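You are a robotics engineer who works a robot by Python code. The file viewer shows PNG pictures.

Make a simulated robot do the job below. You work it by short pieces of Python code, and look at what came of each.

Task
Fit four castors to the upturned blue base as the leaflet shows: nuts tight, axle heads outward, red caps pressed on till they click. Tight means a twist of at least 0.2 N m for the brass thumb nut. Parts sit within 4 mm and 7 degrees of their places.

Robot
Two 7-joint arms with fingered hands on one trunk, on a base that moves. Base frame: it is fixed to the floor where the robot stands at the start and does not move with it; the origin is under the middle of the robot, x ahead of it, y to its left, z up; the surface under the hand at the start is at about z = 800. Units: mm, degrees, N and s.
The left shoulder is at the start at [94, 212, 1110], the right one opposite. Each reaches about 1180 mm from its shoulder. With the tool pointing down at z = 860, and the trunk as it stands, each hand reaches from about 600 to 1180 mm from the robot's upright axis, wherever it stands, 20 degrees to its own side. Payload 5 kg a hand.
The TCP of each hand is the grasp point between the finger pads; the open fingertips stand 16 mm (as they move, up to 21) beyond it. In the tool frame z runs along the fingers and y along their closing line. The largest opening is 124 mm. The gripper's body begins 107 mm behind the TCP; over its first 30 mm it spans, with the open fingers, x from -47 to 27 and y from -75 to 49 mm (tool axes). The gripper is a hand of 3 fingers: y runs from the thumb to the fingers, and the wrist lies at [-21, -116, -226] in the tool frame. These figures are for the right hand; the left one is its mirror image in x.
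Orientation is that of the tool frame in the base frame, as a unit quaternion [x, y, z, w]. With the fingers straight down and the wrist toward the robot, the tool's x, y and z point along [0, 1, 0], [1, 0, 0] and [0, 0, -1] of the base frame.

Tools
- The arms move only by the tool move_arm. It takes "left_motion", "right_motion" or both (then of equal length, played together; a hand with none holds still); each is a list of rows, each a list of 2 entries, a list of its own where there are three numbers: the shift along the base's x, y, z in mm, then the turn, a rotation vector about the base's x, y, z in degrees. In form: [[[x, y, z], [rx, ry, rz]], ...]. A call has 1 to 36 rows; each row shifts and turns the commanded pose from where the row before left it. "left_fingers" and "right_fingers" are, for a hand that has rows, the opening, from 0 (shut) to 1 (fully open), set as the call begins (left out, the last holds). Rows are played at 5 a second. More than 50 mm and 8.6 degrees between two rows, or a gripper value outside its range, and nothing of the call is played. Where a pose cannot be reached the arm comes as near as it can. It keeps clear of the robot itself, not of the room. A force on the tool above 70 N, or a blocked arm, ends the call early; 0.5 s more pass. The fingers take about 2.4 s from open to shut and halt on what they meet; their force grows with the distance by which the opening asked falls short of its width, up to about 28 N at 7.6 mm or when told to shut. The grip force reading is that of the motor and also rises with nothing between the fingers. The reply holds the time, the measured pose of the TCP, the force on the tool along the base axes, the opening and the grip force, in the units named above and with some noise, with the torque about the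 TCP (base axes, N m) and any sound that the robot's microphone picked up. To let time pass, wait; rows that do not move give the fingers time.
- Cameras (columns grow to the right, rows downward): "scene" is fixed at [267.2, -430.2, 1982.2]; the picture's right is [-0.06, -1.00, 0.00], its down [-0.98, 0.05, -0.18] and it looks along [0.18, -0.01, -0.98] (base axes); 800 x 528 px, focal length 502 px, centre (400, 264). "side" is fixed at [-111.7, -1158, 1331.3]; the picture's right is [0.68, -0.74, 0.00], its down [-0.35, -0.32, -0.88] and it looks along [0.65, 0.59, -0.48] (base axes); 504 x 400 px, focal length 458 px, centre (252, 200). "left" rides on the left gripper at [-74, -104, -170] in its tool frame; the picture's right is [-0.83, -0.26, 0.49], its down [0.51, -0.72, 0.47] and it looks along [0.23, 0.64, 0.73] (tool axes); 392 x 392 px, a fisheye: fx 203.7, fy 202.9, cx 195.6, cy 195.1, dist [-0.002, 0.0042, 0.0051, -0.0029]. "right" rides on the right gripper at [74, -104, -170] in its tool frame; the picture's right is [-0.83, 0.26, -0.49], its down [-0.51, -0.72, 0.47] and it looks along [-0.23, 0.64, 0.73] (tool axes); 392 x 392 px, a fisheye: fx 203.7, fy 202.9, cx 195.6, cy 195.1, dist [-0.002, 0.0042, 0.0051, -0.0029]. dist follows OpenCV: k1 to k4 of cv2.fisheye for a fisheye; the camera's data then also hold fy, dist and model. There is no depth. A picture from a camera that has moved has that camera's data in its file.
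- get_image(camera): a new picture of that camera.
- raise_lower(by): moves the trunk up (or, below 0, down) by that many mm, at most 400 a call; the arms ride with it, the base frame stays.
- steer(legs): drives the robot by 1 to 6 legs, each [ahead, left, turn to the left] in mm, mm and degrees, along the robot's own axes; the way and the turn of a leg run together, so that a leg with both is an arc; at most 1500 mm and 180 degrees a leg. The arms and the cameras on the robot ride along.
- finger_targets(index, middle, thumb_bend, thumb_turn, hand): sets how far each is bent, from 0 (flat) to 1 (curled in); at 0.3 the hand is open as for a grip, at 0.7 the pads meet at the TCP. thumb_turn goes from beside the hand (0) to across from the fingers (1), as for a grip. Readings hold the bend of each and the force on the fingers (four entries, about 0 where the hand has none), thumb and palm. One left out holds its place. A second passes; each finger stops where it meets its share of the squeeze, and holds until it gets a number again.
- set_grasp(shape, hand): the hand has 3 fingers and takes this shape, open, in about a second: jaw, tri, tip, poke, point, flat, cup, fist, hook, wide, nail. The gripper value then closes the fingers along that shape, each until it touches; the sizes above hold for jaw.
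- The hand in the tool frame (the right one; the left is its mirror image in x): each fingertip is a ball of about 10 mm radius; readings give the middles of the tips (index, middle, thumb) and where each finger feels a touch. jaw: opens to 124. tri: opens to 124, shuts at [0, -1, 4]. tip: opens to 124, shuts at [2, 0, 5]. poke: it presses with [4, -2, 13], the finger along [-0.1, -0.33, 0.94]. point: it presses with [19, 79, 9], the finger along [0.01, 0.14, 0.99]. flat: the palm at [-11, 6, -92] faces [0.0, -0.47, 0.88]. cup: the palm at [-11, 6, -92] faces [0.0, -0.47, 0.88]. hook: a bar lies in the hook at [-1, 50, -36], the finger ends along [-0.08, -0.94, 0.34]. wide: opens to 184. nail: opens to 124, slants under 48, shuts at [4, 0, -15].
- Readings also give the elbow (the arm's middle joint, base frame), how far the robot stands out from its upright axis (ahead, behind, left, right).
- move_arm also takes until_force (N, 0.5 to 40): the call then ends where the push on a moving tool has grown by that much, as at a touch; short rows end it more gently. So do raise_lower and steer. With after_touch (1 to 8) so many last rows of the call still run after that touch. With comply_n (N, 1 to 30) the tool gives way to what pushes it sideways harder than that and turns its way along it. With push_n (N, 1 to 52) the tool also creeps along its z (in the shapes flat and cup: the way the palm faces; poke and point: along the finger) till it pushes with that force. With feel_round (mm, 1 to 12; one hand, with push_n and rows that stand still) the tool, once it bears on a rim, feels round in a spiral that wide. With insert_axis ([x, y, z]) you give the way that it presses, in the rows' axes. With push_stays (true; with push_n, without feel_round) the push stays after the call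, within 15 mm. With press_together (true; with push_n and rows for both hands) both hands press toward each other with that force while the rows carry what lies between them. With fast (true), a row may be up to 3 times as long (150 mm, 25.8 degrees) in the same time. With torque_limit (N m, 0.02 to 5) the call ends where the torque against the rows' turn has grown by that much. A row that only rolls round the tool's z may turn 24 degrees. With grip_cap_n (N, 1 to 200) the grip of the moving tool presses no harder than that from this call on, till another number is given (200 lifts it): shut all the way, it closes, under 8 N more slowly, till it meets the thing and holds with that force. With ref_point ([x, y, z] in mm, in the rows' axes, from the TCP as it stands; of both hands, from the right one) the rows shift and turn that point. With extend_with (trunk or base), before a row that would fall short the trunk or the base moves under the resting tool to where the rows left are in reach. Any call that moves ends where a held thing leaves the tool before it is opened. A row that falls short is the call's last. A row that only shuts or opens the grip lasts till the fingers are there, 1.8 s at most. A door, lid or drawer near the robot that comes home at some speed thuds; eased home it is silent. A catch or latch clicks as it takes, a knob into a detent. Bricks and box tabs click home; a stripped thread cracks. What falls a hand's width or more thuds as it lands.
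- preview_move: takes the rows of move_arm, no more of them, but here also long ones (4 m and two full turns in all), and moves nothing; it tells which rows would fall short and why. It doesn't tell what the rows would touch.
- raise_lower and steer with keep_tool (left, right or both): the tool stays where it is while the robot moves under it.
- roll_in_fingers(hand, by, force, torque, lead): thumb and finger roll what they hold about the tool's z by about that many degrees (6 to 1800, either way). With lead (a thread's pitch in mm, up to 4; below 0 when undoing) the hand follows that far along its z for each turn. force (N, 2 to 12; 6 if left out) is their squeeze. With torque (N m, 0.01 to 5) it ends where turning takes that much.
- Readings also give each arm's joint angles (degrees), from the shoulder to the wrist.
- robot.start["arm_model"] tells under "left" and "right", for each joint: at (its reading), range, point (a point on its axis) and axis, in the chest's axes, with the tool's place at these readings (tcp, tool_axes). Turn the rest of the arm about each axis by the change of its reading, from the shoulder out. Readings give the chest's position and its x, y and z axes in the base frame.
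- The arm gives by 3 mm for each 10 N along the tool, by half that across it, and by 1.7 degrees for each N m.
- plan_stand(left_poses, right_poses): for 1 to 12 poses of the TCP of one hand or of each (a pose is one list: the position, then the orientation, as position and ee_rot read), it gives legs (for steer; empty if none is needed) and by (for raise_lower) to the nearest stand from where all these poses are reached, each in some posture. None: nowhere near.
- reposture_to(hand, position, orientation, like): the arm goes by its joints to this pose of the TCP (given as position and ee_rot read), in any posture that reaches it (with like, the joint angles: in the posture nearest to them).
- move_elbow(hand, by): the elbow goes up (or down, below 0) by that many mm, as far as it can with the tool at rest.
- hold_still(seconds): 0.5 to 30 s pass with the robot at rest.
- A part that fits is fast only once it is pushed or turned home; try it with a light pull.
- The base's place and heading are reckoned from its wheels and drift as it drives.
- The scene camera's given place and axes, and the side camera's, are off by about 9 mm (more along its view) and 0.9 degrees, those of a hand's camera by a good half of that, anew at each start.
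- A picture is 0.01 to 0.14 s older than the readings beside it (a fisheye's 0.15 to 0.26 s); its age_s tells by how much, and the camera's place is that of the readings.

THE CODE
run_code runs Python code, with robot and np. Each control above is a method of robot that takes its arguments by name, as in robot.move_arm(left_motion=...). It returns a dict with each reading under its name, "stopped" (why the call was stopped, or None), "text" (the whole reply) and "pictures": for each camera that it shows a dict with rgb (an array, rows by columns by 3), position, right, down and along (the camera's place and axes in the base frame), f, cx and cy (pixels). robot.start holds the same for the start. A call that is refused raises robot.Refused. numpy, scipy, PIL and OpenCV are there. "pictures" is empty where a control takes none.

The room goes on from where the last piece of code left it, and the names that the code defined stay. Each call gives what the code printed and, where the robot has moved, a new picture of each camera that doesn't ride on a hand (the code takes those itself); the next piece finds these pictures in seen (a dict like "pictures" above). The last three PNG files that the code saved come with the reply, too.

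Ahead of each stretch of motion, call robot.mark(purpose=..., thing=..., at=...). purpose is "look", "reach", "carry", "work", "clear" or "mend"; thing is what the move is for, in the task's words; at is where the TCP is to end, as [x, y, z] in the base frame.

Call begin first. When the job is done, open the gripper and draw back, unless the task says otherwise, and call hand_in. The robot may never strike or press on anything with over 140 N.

Request:
begin()

```text
The code runs in /workdir/runs/start0.
time: 0.0
left_position: [656.2, -10.3, 1065.4]
left_ee_rot: [0.707, 0.707, 0.001, 0.001]
left_ft_force: [1.2, -0.4, -0.1]
left_moment: [0.03, -0.02, 0.0]
left_gripper_width: 123.6
left_finger_force: 0.0
left_shape: jaw
left_bend: [0.3, 0.3, 0.3, 0.97]
left_finger forces: [0.0, 0.0, 0.0, 0.1, 0.0, 0.0]
left_fingertips: [[-8.7, 71.1, 4.0], [16.1, 71.8, 5.7], [-0.5, -72.0, 2.6]]
left_joint angles: [117.7, 26.4, -57.3, 120.3, 58.3, -115.2, 75.1]
left_elbow: [535.3, 396.5, 1074.5]
right_position: [450.5, -515.9, 1118.2]
right_ee_rot: [0.707, 0.707, 0.0, -0.001]
right_ft_force: [0.6, -0.4, -0.3]
right_moment: [0.0, 0.02, -0.02]
right_gripper_width: 123.6
right_finger_force: 0.1
right_shape: jaw
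right_bend: [0.3, 0.3, 0.3, 0.97]
right_finger forces: [0.1, 0.0, 0.1, 0.1, 0.0, 0.1]
right_fingertips: [[9.1, 70.9, 4.5], [-15.8, 72.4, 4.9], [-0.1, -71.9, 1.4]]
right_joint angles: [25.5, 73.3, 60.5, 128.3, 88.8, -107.1, 24.5]
right_elbow: [93.7, -678.9, 998.8]
trunk travel left (down, up): [-300.0, 263.0]
robot x, y, heading: [-1.2, -0.9, -0.3]
stands out: [751.0, 294.0, 486.0, 761.0]
chest position: [77.5, -0.4, 1121.2]
chest axes: [[0.8194, 0.0, -0.5732], [0.0, 1.0, 0.0], [0.5732, 0.0, 0.8194]]
at 0 s; pictures: scene, side
```

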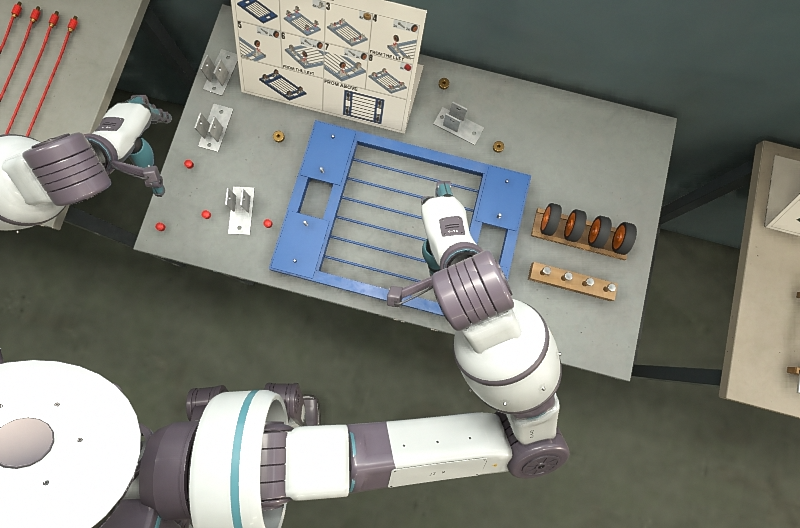

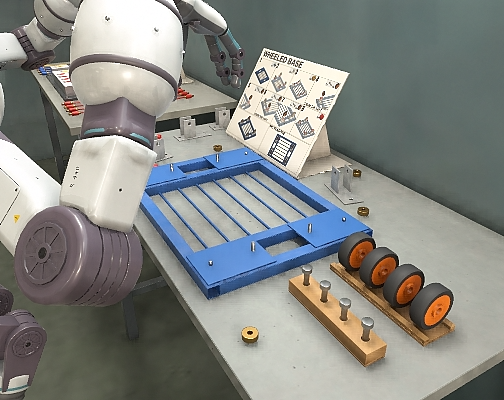

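```python
from PIL import Image
import cv2, pickle
print(robot.start.keys())
print(robot.start['arm_model'])
P={}
for c in ['scene','side','left','right']:
    r=robot.get_image(camera=c)
    print(r.keys() if c=='scene' else '')
    p=r['pictures'][c]
    P[c]=p
    print(c,{k:v for k,v in p.items() if k!='rgb'})
def save(p,name,box=None,s=2):
    im=Image.fromarray(p['rgb'] if isinstance(p,dict) else p)
    if box: im=im.crop(box)
    im=im.resize((int(im.width*s),int(im.height*s)),Image.LANCZOS)
    im.save(name)
save(P['left'],'l.png',s=2.5);save(P['right'],'r.png',s=2.5)
save(P['scene'],'s.png',(220,0,440,140),6)
```

```text
dict_keys(['stopped', 'text', 'time', 'left_position', 'left_ee_rot', 'left_ft_force', 'left_moment', 'left_gripper_width', 'left_finger_force', 'left_shape', 'left_bend', 'left_finger forces', 'left_fingertips', 'left_joint angles', 'left_elbow', 'right_position', 'right_ee_rot', 'right_ft_force', 'right_moment', 'right_gripper_width', 'right_finger_force', 'right_shape', 'right_bend', 'right_finger forces', 'right_fingertips', 'right_joint angles', 'right_elbow', 'trunk travel left (down, up)', 'robot x, y, heading', 'stands out', 'chest position', 'chest axes', 'pictures', 'arm_model'])
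{'left': {'at': [117.74, 26.37, -57.28, 120.34, 58.32, -115.17, 75.12], 'range': [[-66.0, 170.0], [-23.0, 147.0], [-147.0, 147.0], [2.0, 144.0], [-164.0, 164.0], [-115.0, 115.0], [-172.0, 172.0]], 'point': [[20.0, 127.9, 0.0], [20.0, 211.7, 0.0], [133.8, 275.5, 59.8], [402.2, 397.1, 222.9], [381.3, 273.6, 297.5], [281.5, 10.9, 403.3], [333.8, 10.9, 386.2]], 'axis': [[0.0, -1.0, 0.0], [-0.4654, 0.0, 0.8851], [-0.793, -0.4442, -0.417], [0.6041, -0.4843, -0.6329], [0.3323, 0.8749, -0.3523], [-0.2991, -0.2565, -0.9191], [-0.9509, -0.0003, 0.3095]], 'slides': [False, False, False, False, False, False, False], 'tcp': [505.6, -10.4, 284.8], 'tool_axes': [[-0.0002, 1.0, 0.0003], [0.8195, 0.0, 0.5731], [0.5731, 0.0003, -0.8195]]}, 'right': {'at': [25.54, 73.3, 60.55, 128.28, 88.8, -107.11, 24.54], 'range': [[-66.0, 170.0], [-23.0, 147.0], [-147.0, 147.0], [2.0, 144.0], [-164.0, 164.0], [-115.0, 115.0], [-172.0, 172.0]], 'point': [[20.0, -128.0, 0.0], [20.0, -211.7, 0.0], [37.8, -349.2, -37.2], [82.3, -678.9, -89.4], [86.1, -655.4, 54.4], [82.9, -536.3, 330.0], [135.2, -536.3, 313.0]], 'axis': [[0.0, -1.0, 0.0], [-0.9023, 0.0, -0.4312], [0.1239, -0.9578, -0.2594], [-0.9887, -0.1413, 0.0495], [-0.0108, 0.3968, 0.9178], [0.1287, -0.9097, 0.3948], [0.9509, 0.0002, -0.3095]], 'slides': [False, False, False, False, False, False, False], 'tcp': [307.0, -514.9, 211.6], 'tool_axes': [[-0.0002, 1.0, 0.0], [0.8194, 0.0001, 0.5732], [0.5732, 0.0001, -0.8194]]}}
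dict_keys(['stopped', 'text', 'taken', 'pictures'])
scene {'position': array([ 267.2, -430.2, 1982.2]), 'right': array([-0.0558, -0.9984,  0.    ]), 'down': array([-0.9823,  0.0549, -0.1792]), 'along': array([ 0.1789, -0.01  , -0.9838]), 'f': 502.0, 'cx': 400.0, 'cy': 264.0, 'age_s': 0.087}

side {'position': array([ -111.7, -1158. ,  1331.3]), 'right': array([ 0.6751, -0.7377,  0.    ]), 'down': array([-0.3505, -0.3208, -0.8799]), 'along': array([ 0.6491,  0.5941, -0.4751]), 'f': 458.3, 'cx': 252.0, 'cy': 200.0, 'age_s': 0.056}

left {'position': array([ 551.1,  -83.5, 1235.4]), 'right': array([-0.2621, -0.8302, -0.4921]), 'down': array([-0.7213,  0.5073, -0.4717]), 'along': array([ 0.6411,  0.2313, -0.7317]), 'f': 203.7, 'cx': 195.6, 'cy': 195.1, 'fy': 202.9, 'dist': array([-0.002 ,  0.0042,  0.0051, -0.0029]), 'model': 'fisheye', 'age_s': 0.246}

right {'position': array([ 347.2, -440.5, 1289.6]), 'right': array([ 0.2623, -0.8306,  0.4911]), 'down': array([-0.7215, -0.5068, -0.4719]), 'along': array([ 0.6408, -0.2306, -0.7322]), 'f': 203.7, 'cx': 195.6, 'cy': 195.1, 'fy': 202.9, 'dist': array([-0.002 ,  0.0042,  0.0051, -0.0029]), 'model': 'fisheye', 'age_s': 0.221}
at 0 s; pictures: l.png, r.png, s.png
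```

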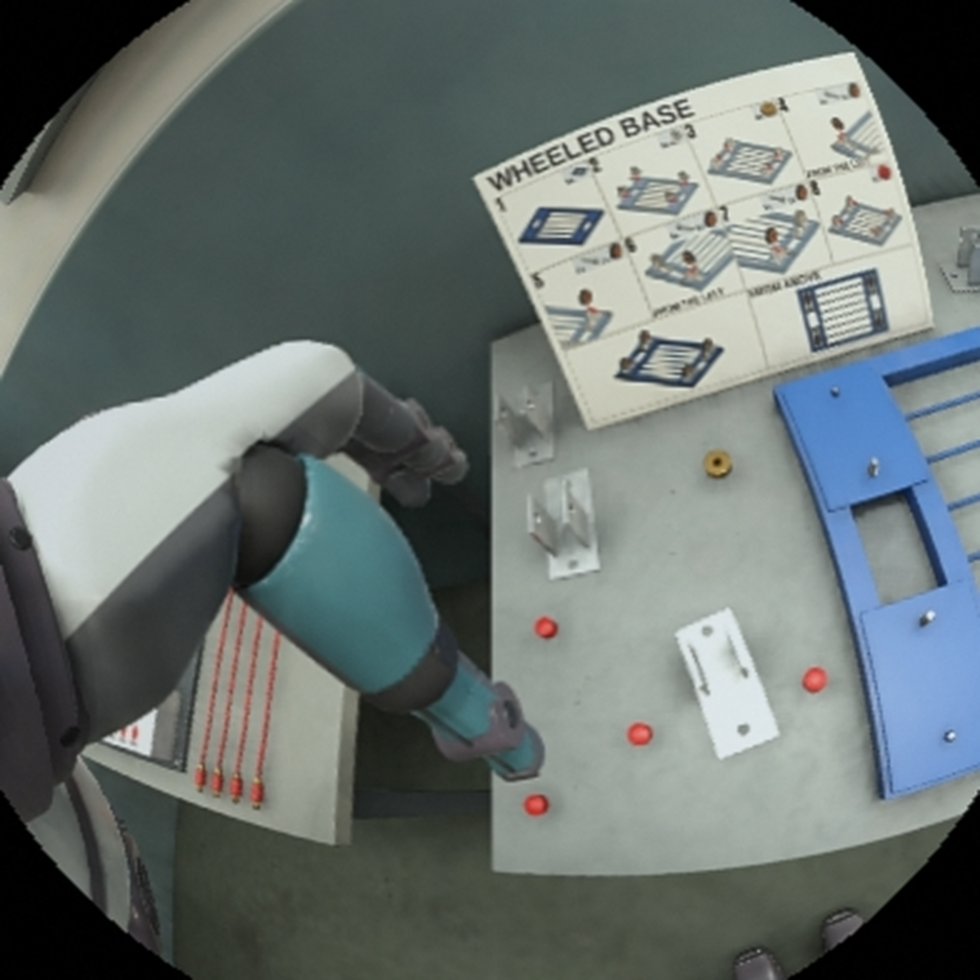

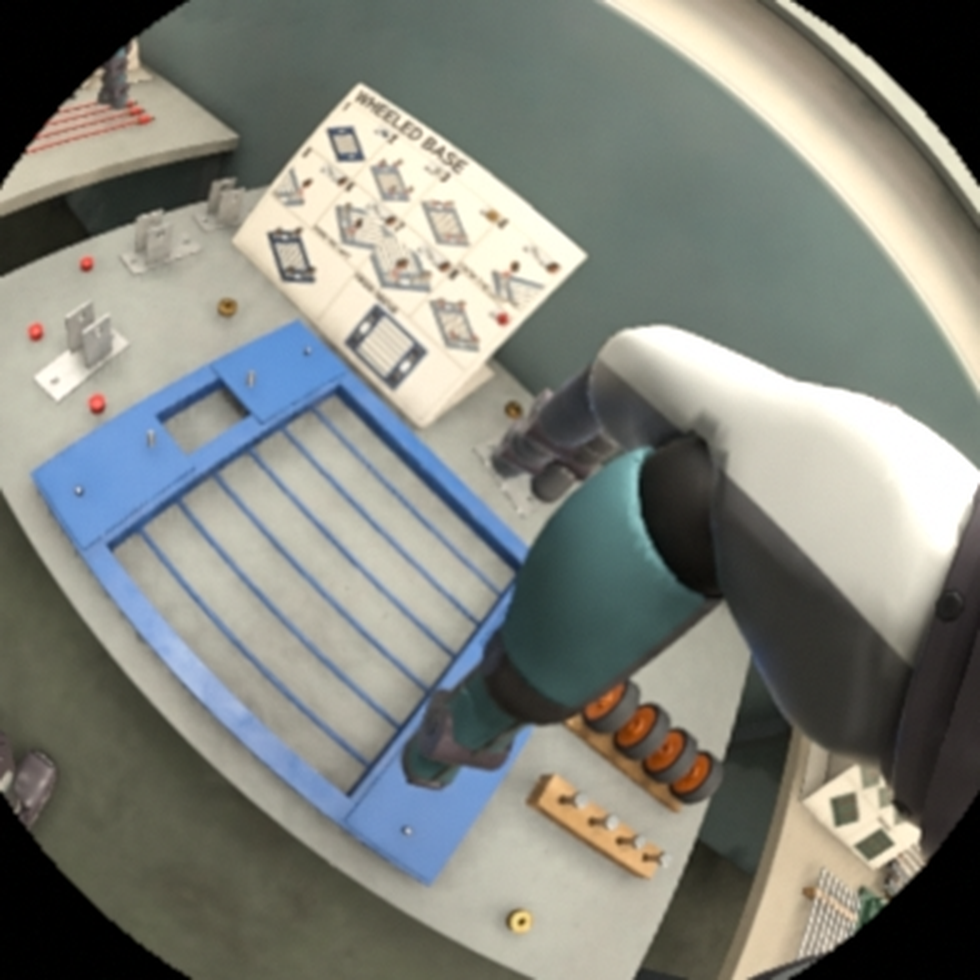

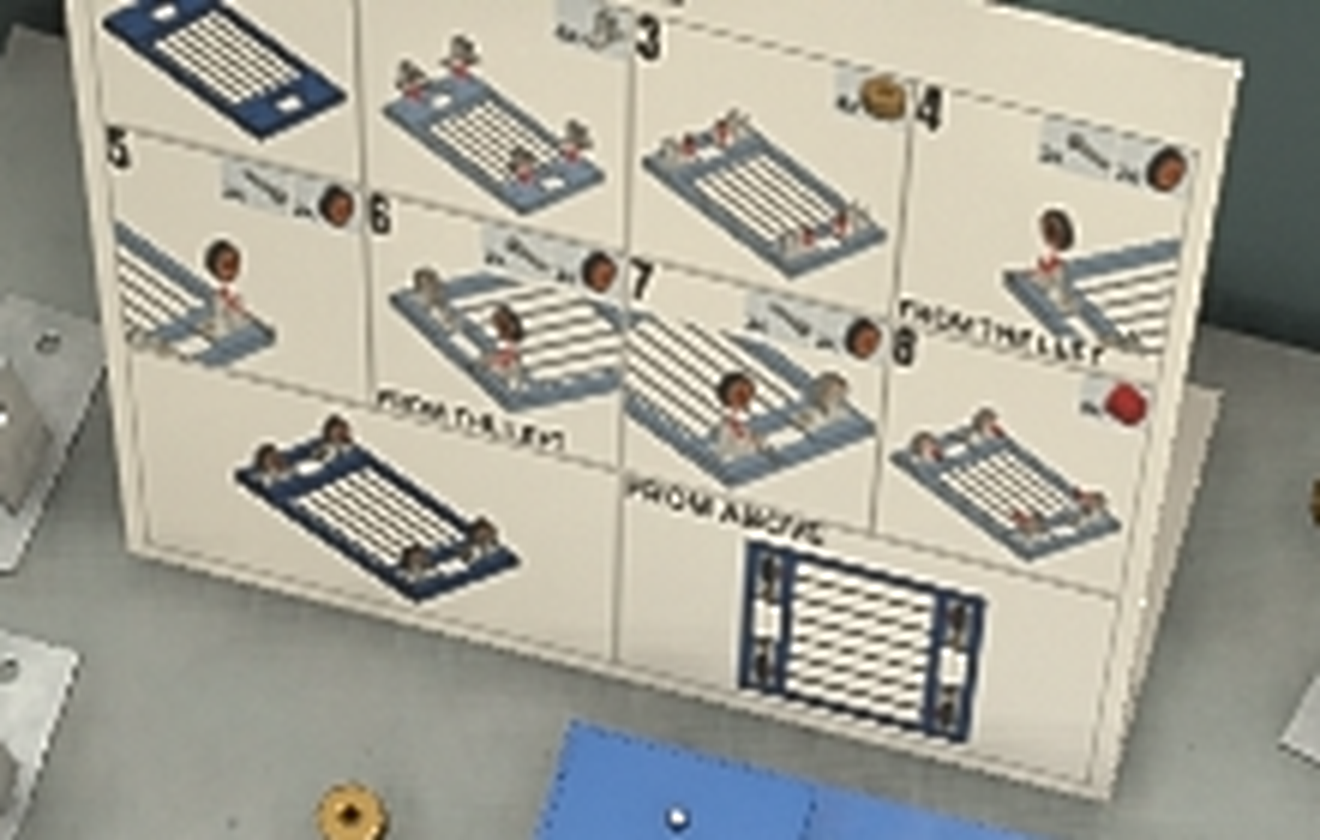

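```python
def avg(c,n=8):
    a=[]
    for i in range(n):
        p=robot.get_image(camera=c)['pictures'][c]; a.append(p['rgb'].astype(float))
    q=dict(p); q['rgb']=np.clip(np.mean(a,0),0,255).astype(np.uint8); return q
for c in ['scene','side','left','right']: P[c]=avg(c,12)
P0=dict(P)
save(P['scene'],'a.png',(130,20,350,290),5)
save(P['scene'],'b.png',(400,50,680,330),4.5)
save(P['side'],'c.png',(130,100,480,390),4)
```

```text
at 0 s; pictures: a.png, b.png, c.png
```

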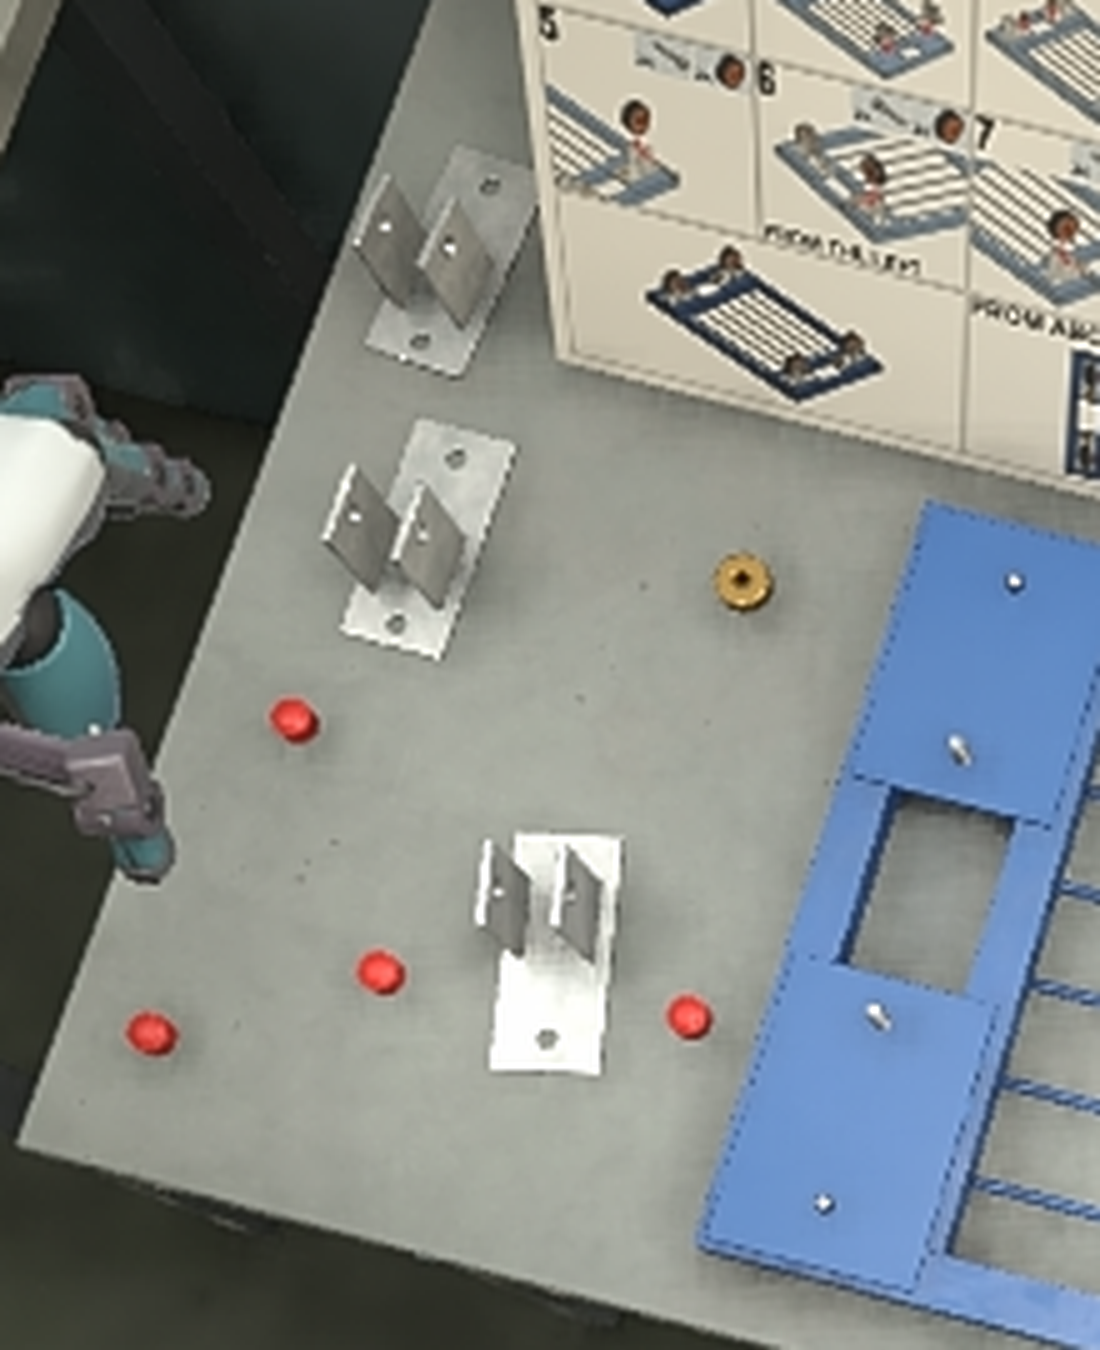

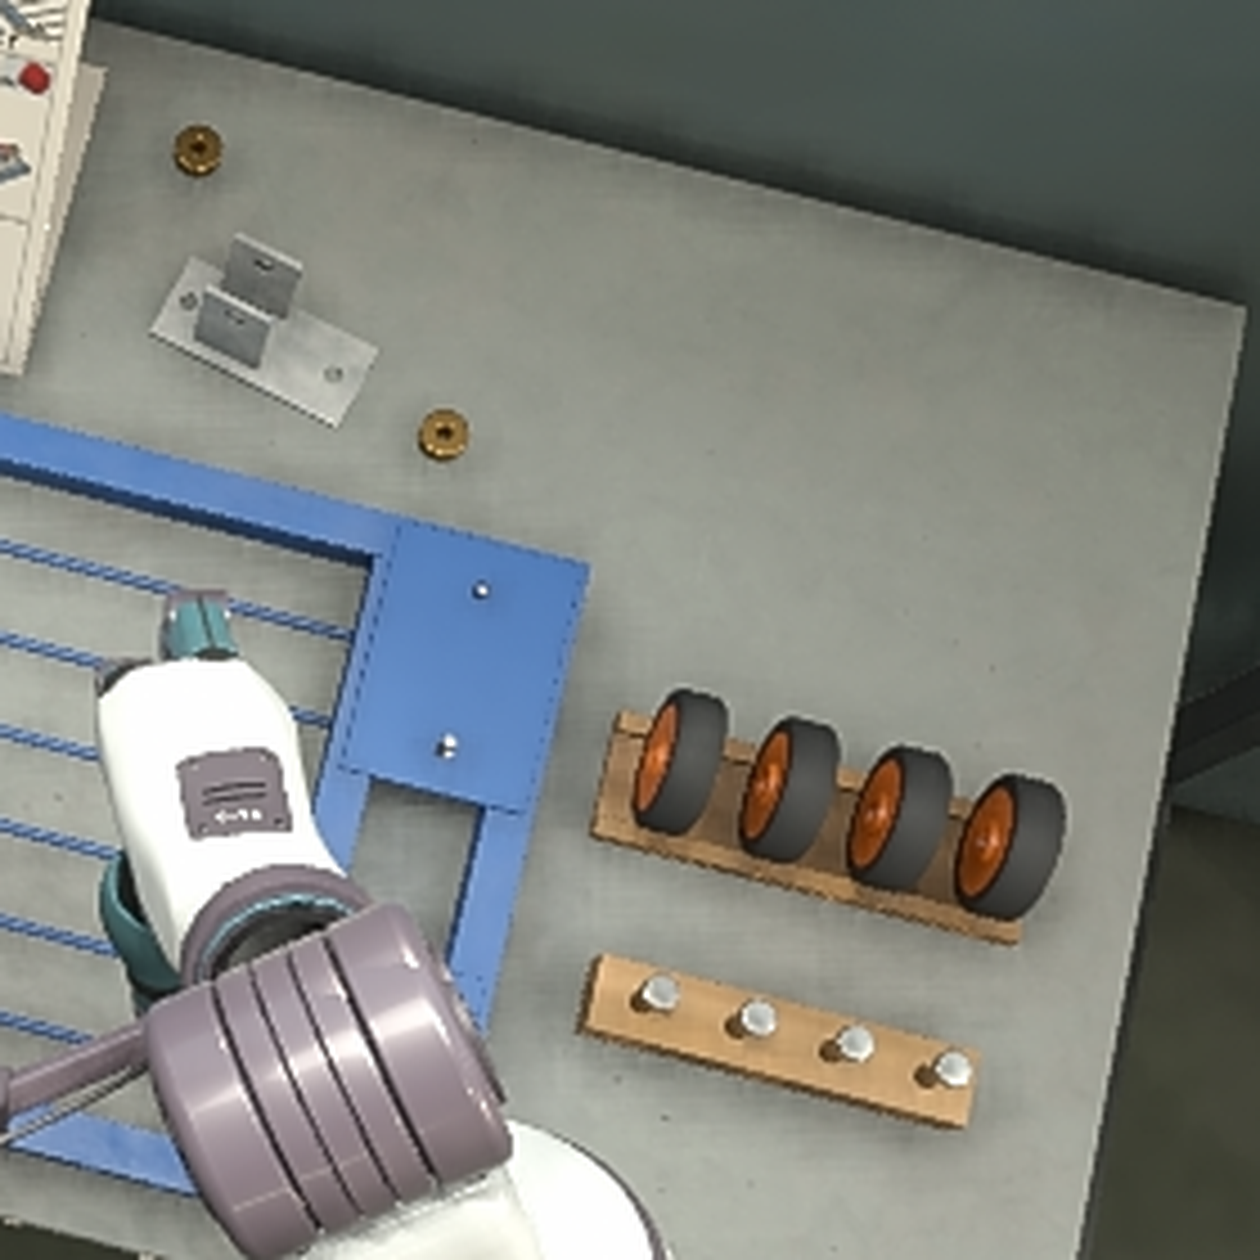

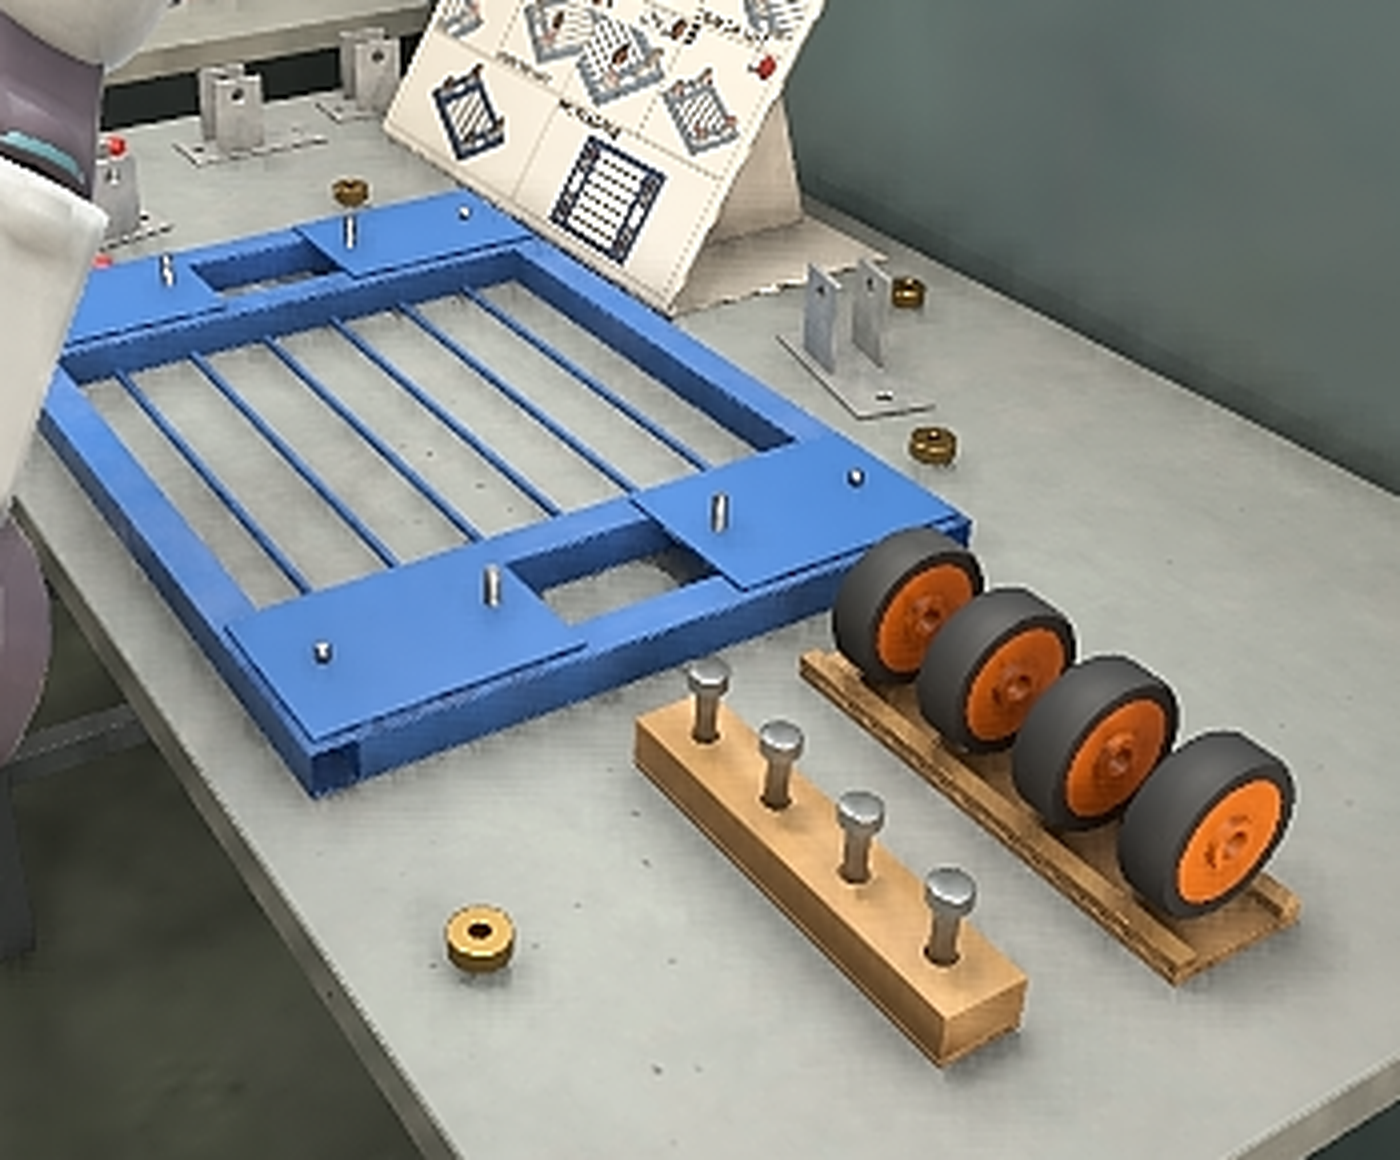

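```python
from PIL import ImageDraw
from scipy.spatial.transform import Rotation as Rot
from scipy.optimize import least_squares
np.set_printoptions(precision=2,suppress=True,linewidth=160)
def crop(p,name,box,s,grid=10,pts=None,lines=None):
    rgb=p['rgb'] if isinstance(p,dict) else p
    im=Image.fromarray(rgb).crop(box); im=im.resize((int(im.width*s),int(im.height*s)),Image.BICUBIC)
    d=ImageDraw.Draw(im)
    f=lambda u,v:((u+.5-box[0])*s,(v+.5-box[1])*s)
    if grid:
        for u in range(-(-box[0]//grid)*grid,box[2],grid):
            x=f(u,0)[0]; d.line([(x,0),(x,8)],fill=(255,255,0)); d.text((x+2,8),str(u),fill=(255,255,0))
        for v in range(-(-box[1]//grid)*grid,box[3],grid):
            y=f(0,v)[1]; d.line([(0,y),(8,y)],fill=(255,255,0)); d.text((10,y-5),str(v),fill=(255,255,0))
    if pts is not None:
        for q in pts:
            x,y=f(*q[:2]); d.line([(x-4,y),(x+4,y)],fill=(0,255,0)); d.line([(x,y-4),(x,y+4)],fill=(0,255,0))
    if lines is not None:
        for L in lines:
            d.line([f(*q) for q in L],fill=(0,255,0))
    if name: im.save(name)
    return im
crop(P['left'],'a.png',(190,130,392,350),6)
crop(P['right'],'b.png',(0,60,220,260),6)
crop(P['right'],'c.png',(120,240,310,392),7)
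```

```text
at 0 s; pictures: a.png, b.png, c.png
```

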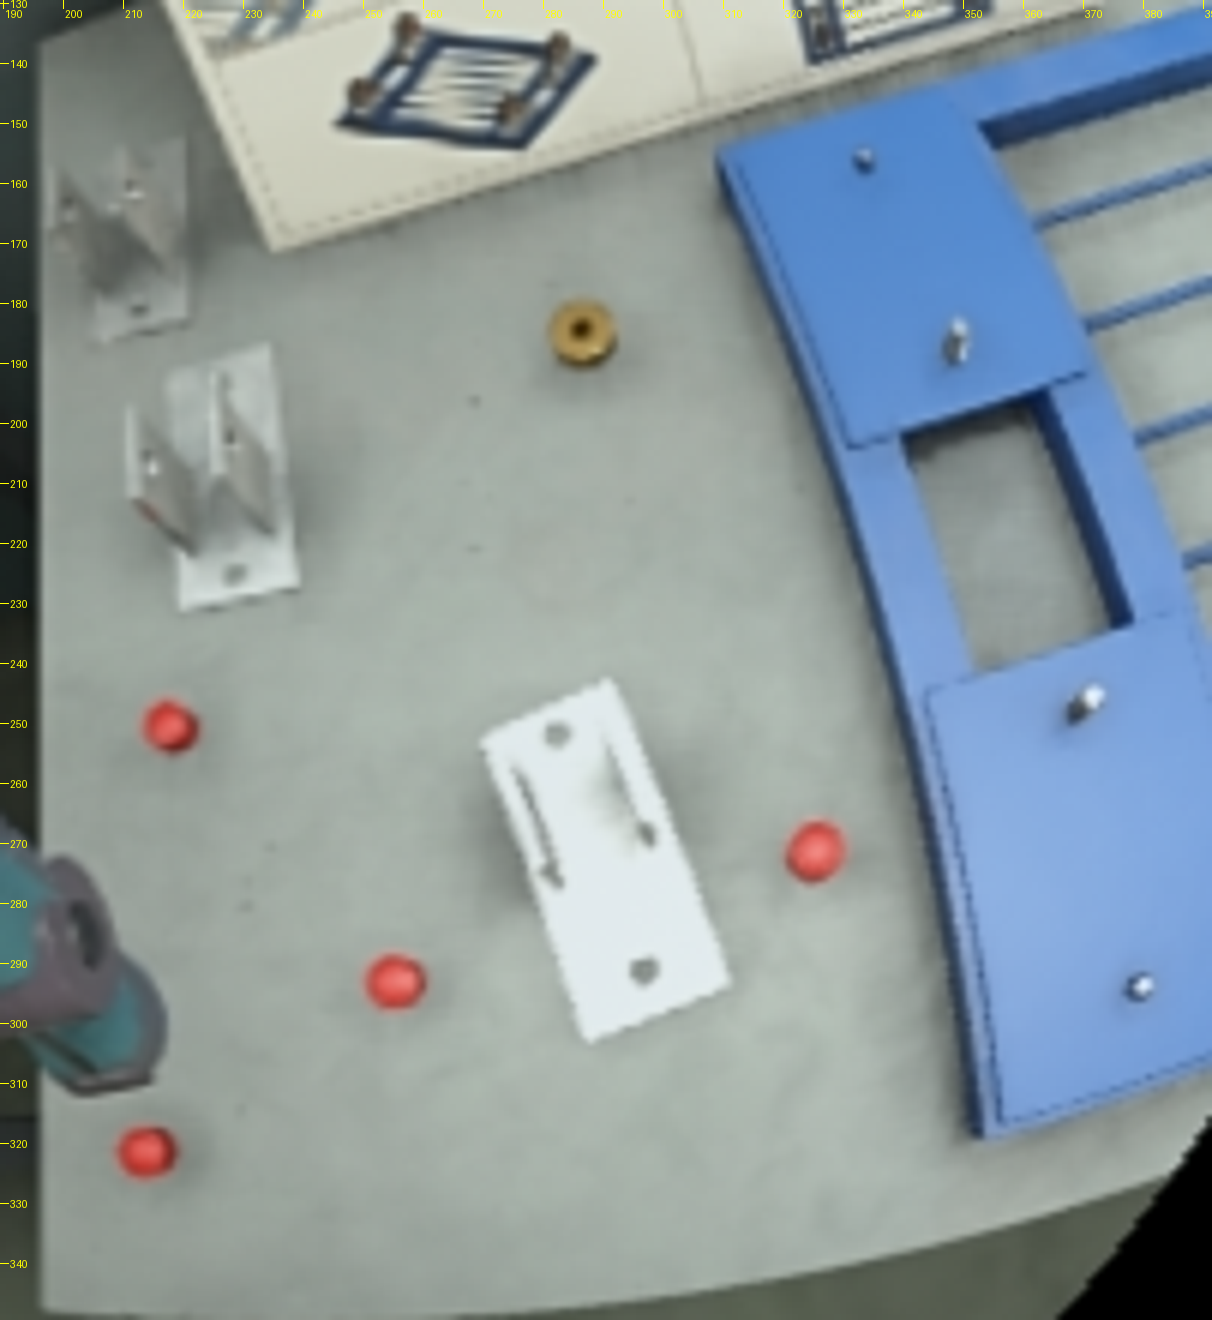

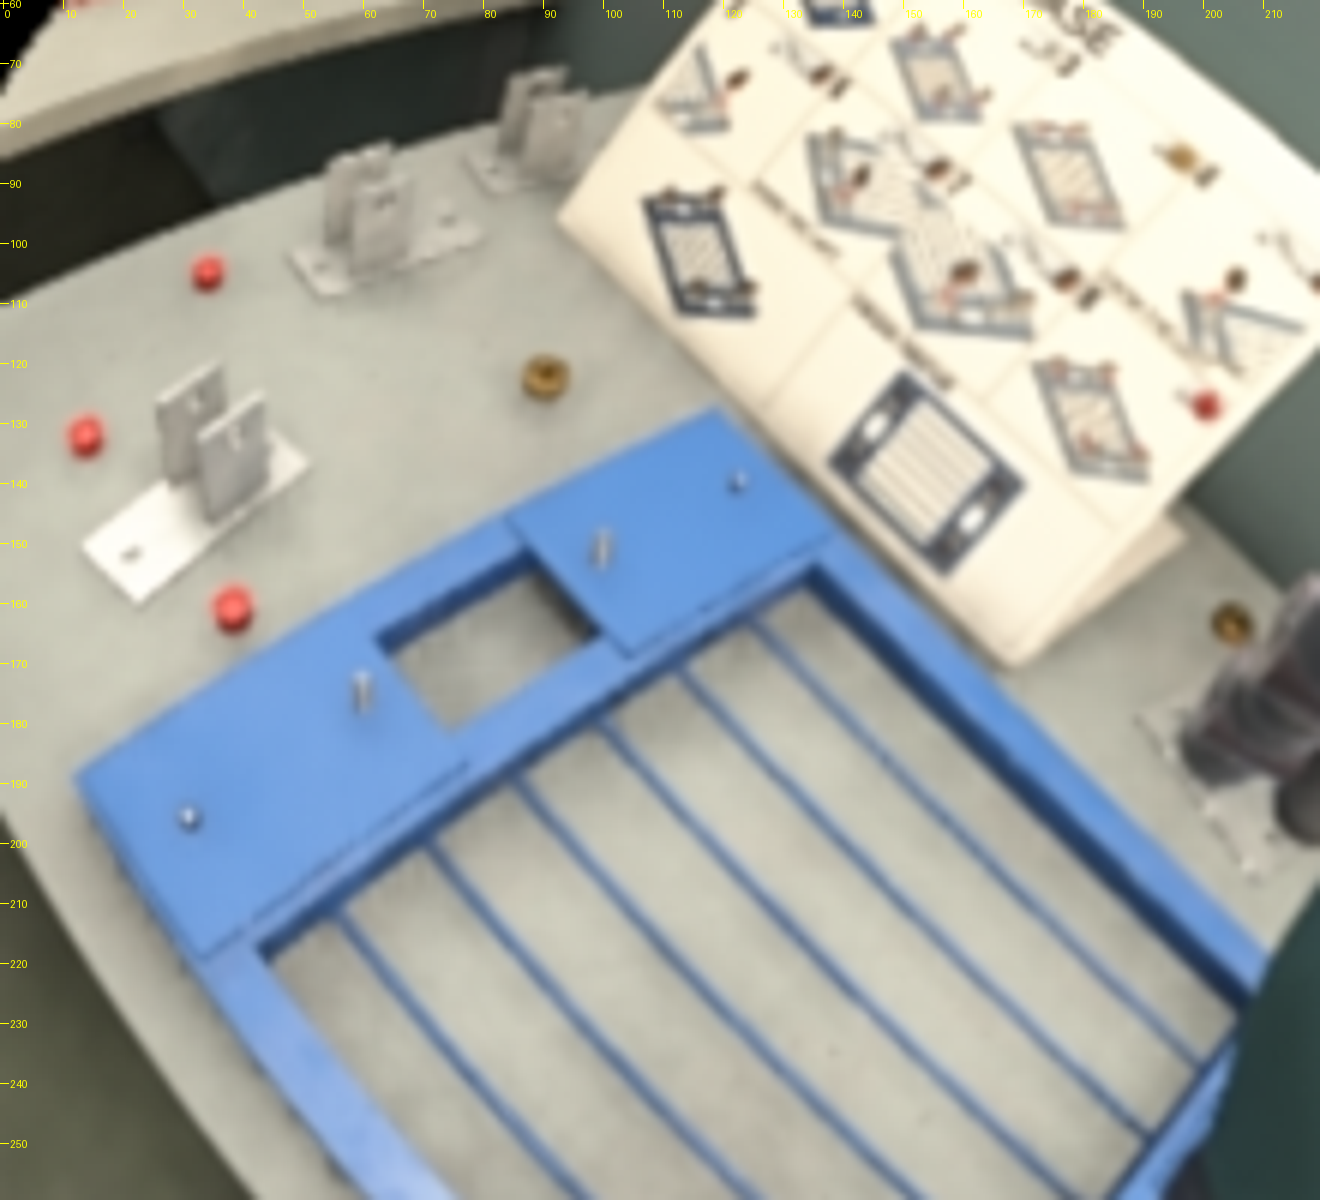

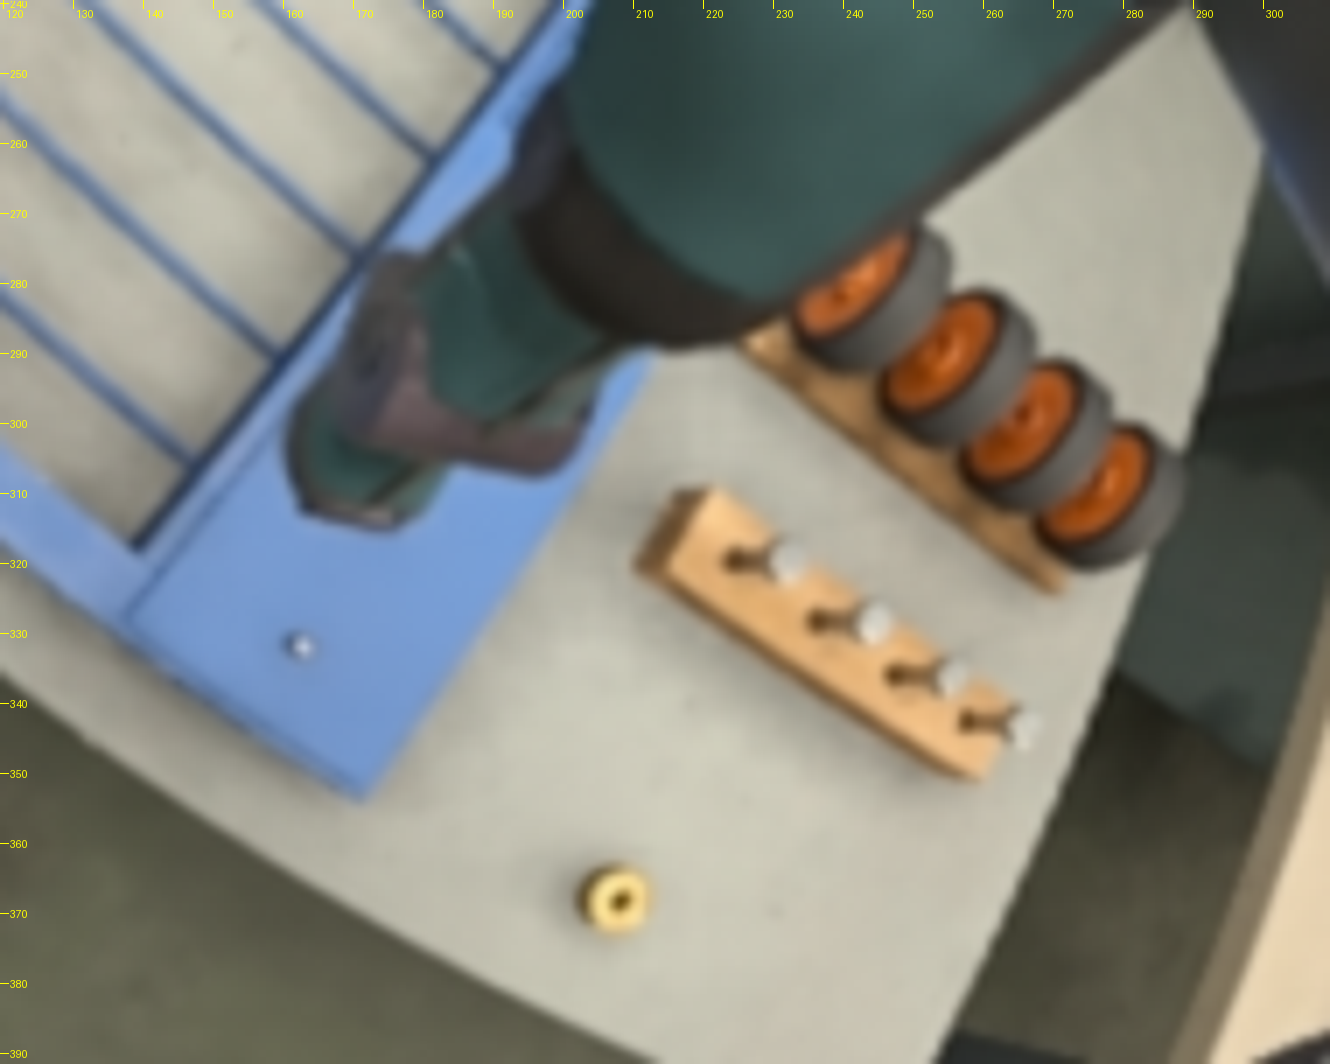

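```python
def camRt(p,corr=None):
    R=np.array([p['right'],p['down'],p['along']]).T.astype(float)
    U,_,V=np.linalg.svd(R); R=U@V
    t=np.array(p['position'],float)
    if corr is not None:
        t=t+R@corr[:3]; R=R@Rot.from_rotvec(np.radians(corr[3:6])).as_matrix()
    return R,t
CORR={c:np.zeros(6) for c in P}
def proj(p,X,corr=None):
    if corr is None: corr=CORR[p['cam']]
    R,t=camRt(p,corr); X=np.asarray(X,float); c=(X-t)@R
    if p.get('model')=='fisheye':
        r=np.hypot(c[...,0],c[...,1])+1e-12; th=np.arctan2(r,c[...,2]); k=p['dist']
        td=th*(1+k[0]*th**2+k[1]*th**4+k[2]*th**6+k[3]*th**8)
        return np.stack([p['cx']+p['f']*td*c[...,0]/r,p['cy']+p['fy']*td*c[...,1]/r],-1)
    return np.stack([p['cx']-.5+p['f']*c[...,0]/c[...,2],p['cy']-.5+p['f']*c[...,1]/c[...,2]],-1)
def ray(p,uv,corr=None):
    if corr is None: corr=CORR[p['cam']]
    R,t=camRt(p,corr)
    if p.get('model')=='fisheye':
        x=(uv[0]-p['cx'])/p['f']; y=(uv[1]-p['cy'])/p['fy']; td=np.hypot(x,y)+1e-12; th=td;k=p['dist']
        for i in range(20): th=td/(1+k[0]*th**2+k[1]*th**4+k[2]*th**6+k[3]*th**8)
        d=np.array([np.sin(th)*x/td,np.sin(th)*y/td,np.cos(th)])
    else:
        d=np.array([(uv[0]-p['cx']+.5)/p['f'],(uv[1]-p['cy']+.5)/p['f'],1]); d/=np.linalg.norm(d)
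    return t,R@d
def onz(p,uv,z):
    t,d=ray(p,uv); return t+d*(z-t[2])/d[2]
def tri(L):
    A=np.zeros((3,3));b=np.zeros(3)
    for p,uv in L:
        t,d=ray(p,uv); M=np.eye(3)-np.outer(d,d); A+=M;b+=M@t
    return np.linalg.solve(A,b)
for c in P0: P0[c]['cam']=c
def avg(c,n=6):
    a=[];pos=[];ax=[]
    for i in range(n):
        p=robot.get_image(camera=c)['pictures'][c]; a.append(p['rgb'].astype(float)); pos.append([p['position'],p['right'],p['down'],p['along']])
    q=dict(p); q['rgb']=np.clip(np.mean(a,0),0,255).astype(np.uint8); q['cam']=c
    m=np.mean(pos,0); q['position'],q['right'],q['down'],q['along']=m
    return q
OBS=[]
def add(p,x0,y0,s,d,w=1):
    for k,(X,Y) in d.items(): OBS.append((p,k,np.array([x0+X/s-.5,y0+Y/s-.5]),w))
add(P0['scene'],130,20,5,dict(capA=(294,719),capB=(380,971),capC=(151,1033),capD=(688,1016),nutL=(742,578),pinFL=(1014,580),studFL=(955,743),studNL=(873,1012),pinNL=(824,1202),f3s=(547,1039),f3a=(490,1071),f3b=(601,1073),f3c=(624,837),f3d=(516,833),f2p=(396,623),f2s=(455,458),f2a=(343,630),f2b=(440,658),f2c=(517,443),f1p=(420,342),leafL=(558,360),tabNL=(18,1141),bFL=(928,500),bNL=(700,1243)))
add(P0['scene'],400,50,4.5,dict(nutF=(198,148),nutR=(444,432),pinFR=(481,590),studFR=(448,741),ax1=(660,992),ax2=(757,1018),ax3=(853,1043),ax4=(952,1069),bFR=(589,565),f4s=(333,373),f4a=(150,331),f4b=(337,427),f4c=(378,349),leafR=(22,375)))
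add(P0['side'],130,100,4,dict(nutL=(350,186),nutF=(907,285),nutR=(933,436),nutN=(480,931),pinFL=(464,212),studFL=(351,217),studNL=(166,257),pinFR=(856,475),studFR=(721,496),pinNR=(323,649),ax1=(708,673),ax2=(781,736),ax3=(861,808),ax4=(951,886),bNR=(310,756),bFR=(970,520),f4s=(884,397),f4b=(862,417),f4c=(934,406),f4a=(779,337),leafL=(385,131),leafR=(672,313)))
add(P0['left'],190,130,6,dict(capA=(170,725),capB=(395,981),capC=(147,1151),capD=(816,850),nutL=(582,328),pinFL=(864,158),studFL=(959,326),studNL=(1093,696),pinNL=(1142,986),f3s=(644,970),f3a=(587,1043),f3b=(731,985),f3c=(609,678),f3d=(479,741),f2p=(235,573),f2a=(180,610),f2b=(299,586),f2c=(269,343),f1p=(140,309),leafL=(273,251),tabNL=(42,1309),bFL=(718,150),bNL=(985,1135)))
add(P0['right'],0,60,6,dict(capA=(208,272),capB=(86,436),capD=(232,608),nutL=(547,373),pinFL=(739,480),studFL=(603,535),studNL=(362,678),pinNL=(189,816),f3s=(131,555),f3a=(81,547),f3b=(137,604),f3c=(310,464),f2p=(321,267),f2s=(447,218),leafL=(557,217),leafR=(1016,669),nutF=(1234,621),bFL=(716,406),bNL=(74,778)))
add(P0['right'],120,240,7,dict(pinNR=(303,647),nutN=(621,901),ax1=(790,562),ax2=(875,624),ax3=(953,678),ax4=(1023,727),bNR=(366,801)))
cams=['scene','side','left','right']
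def bundle(extra=None,show=True):
    names=sorted({o[1] for o in OBS}); names=[n for n in names if sum(o[1]==n for o in OBS)>1]
    X0=np.array([tri([(o[0],o[2]) for o in OBS if o[1]==n]) for n in names])
    ob=[o for o in OBS if o[1] in names]
    def f(x):
        C={c:x[6*i:6*i+6] for i,c in enumerate(cams)}; X=dict(zip(names,x[24:].reshape(-1,3)))
        r=[(proj(o[0],X[o[1]],C[o[0]['cam']])-o[2])/0.35*o[3] for o in ob]
        for c in cams:
            s=np.array([6,6,9,.6,.6,.6])*(1 if c in('scene','side') else .55); r.append(C[c]/s)
        for grp in (['pinFL','pinNL','pinFR','pinNR'],['ax1','ax2','ax3','ax4'],['nutL','nutF','nutR','nutN'],['studFL','studNL','studFR'],['bFL','bNL','bFR','bNR'],['capA','capB','capC','capD'],['f3s','f3a','f3b','f3c','f3d','f2p','f2s','f2a','f2b','f2c','f1p','f4s','f4a','f4b','f4c']):
            z=np.array([X[n][2] for n in grp]); r.append((z-z.mean())/0.5)
        if extra: r+=extra(X,C)
        return np.concatenate(r)
    s=least_squares(f,np.r_[np.concatenate([CORR[c] for c in cams]),X0.ravel()],loss='soft_l1')
    for i,c in enumerate(cams): CORR[c]=s.x[6*i:6*i+6]
    X=dict(zip(names,s.x[24:].reshape(-1,3)))
    if show:
        print(CORR)
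        for n in names: print(n,X[n],[round(float(np.linalg.norm(proj(o[0],X[n])-o[2])),1) for o in ob if o[1]==n])
    return X
X=bundle()
```

```text
{'scene': array([ 1.83,  3.63, -0.23, -0.51,  0.59, -0.43]), 'side': array([-1.33,  0.46,  3.29,  0.42, -0.2 ,  0.29]), 'left': array([-1.29,  0.87, -0.89, -0.21,  0.12,  0.03]), 'right': array([ 1.7 , -0.42,  3.7 , -0.51, -0.  ,  0.02])}
ax1 [ 426.35 -788.2   853.91] [0.1, 0.1, 0.1]
ax2 [ 410.99 -836.25  854.  ] [0.1, 0.1, 0.1]
ax3 [ 395.64 -884.22  853.74] [0.3, 0.1, 0.1]
ax4 [ 380.18 -932.41  853.87] [0.1, 0.1, 0.2]
bFL [ 833.66 -264.82  818.72] [0.2, 0.3, 0.3]
bFR [ 666.33 -783.82  818.88] [0.2, 0.2]
bNL [ 467.72 -149.79  818.53] [0.4, 0.6, 0.1]
bNR [ 301.48 -668.53  818.77] [0.2, 0.3]
capA [741.06  49.96 802.41] [0.1, 0.1, 0.2]
capB [610.62   5.7  802.38] [0.3, 0.1, 0.4]
capC [585.14 114.86 802.44] [0.1, 0.1]
capD [ 581.44 -142.41  802.5 ] [0.3, 0.2, 0.1]
f1p [941.97  -7.54 797.64] [0.2, 0.4]
f2a [788.34  29.37 797.56] [0.2, 0.2]
f2b [771.46 -19.41 797.6 ] [0.1, 0.1]
f2c [884.6  -55.8  797.55] [0.3, 0.3]
f2p [791.13   2.4  797.59] [0.2, 0.1, 0.2]
f2s [877.96 -25.34 797.65] [0.1, 0.5]
f3a [560.93 -45.92 797.6 ] [0.4, 0.1, 0.6]
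f3b [556.19 -97.94 797.61] [0.4, 0.3, 0.2]
f3c [ 674.72 -109.01  797.52] [0.3, 0.2, 0.3]
f3d [678.82 -56.63 797.55] [0.3, 0.3]
f3s [574.85 -73.24 797.61] [0.2, 0.2, 0.0]
f4a [ 821.51 -557.68  797.46] [0.1, 0.3]
f4b [ 760.77 -658.74  797.53] [0.3, 0.4]
f4c [ 804.67 -684.18  797.49] [0.3, 0.4]
f4s [ 791.86 -656.99  797.79] [0.5, 0.4]
leafL [928.93 -77.54 798.72] [0.4, 0.3, 0.2, 0.4]
leafR [ 799.17 -484.9   799.23] [0.4, 0.3, 0.3]
nutF [ 925.01 -590.09  808.67] [0.1, 0.3, 0.6]
nutL [ 801.23 -170.96  808.71] [0.3, 0.3, 0.0, 0.3]
nutN [ 281.49 -787.15  808.5 ] [0.1, 0.2]
nutR [ 749.88 -714.02  808.86] [0.2, 0.3]
pinFL [ 785.3  -306.95  829.09] [0.3, 0.2, 0.2, 0.1]
pinFR [ 651.42 -721.97  829.18] [0.0, 0.1]
pinNL [ 482.03 -211.06  829.24] [0.1, 0.1, 0.0]
pinNR [ 349.2  -625.73  829.3 ] [0.1, 0.1]
studFL [ 698.35 -279.16  843.7 ] [0.2, 0.3, 0.2, 0.3]
studFR [ 565.32 -694.19  843.54] [0.1, 0.2]
studNL [ 568.69 -238.36  843.77] [0.3, 0.1, 0.1, 0.1]
tabNL [535.68 177.39 800.72] [0.0, 0.0]
at 0 s; pictures: none, as the robot has not moved
```

```python
def mont(ims,name,cols=2):
    w=max(i.width for i in ims);h=max(i.height for i in ims);rows=-(-len(ims)//cols)
    M=Image.new('RGB',(w*cols,h*rows))
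    for k,i in enumerate(ims): M.paste(i,((k%cols)*w,(k//cols)*h))
    M.save(name)
mont([crop(P0['scene'],None,(428,94,488,148),11),crop(P0['side'],None,(315,156,375,210),11),crop(P0['scene'],None,(212,182,272,236),11),crop(P0['right'],None,(4,112,64,166),11)],'a.png')
crop(P0['side'],'b.png',(330,225,465,350),10)
crop(P0['side'],'c.png',(230,255,395,375),8)
```

```text
at 0 s; pictures: a.png, b.png, c.png
```

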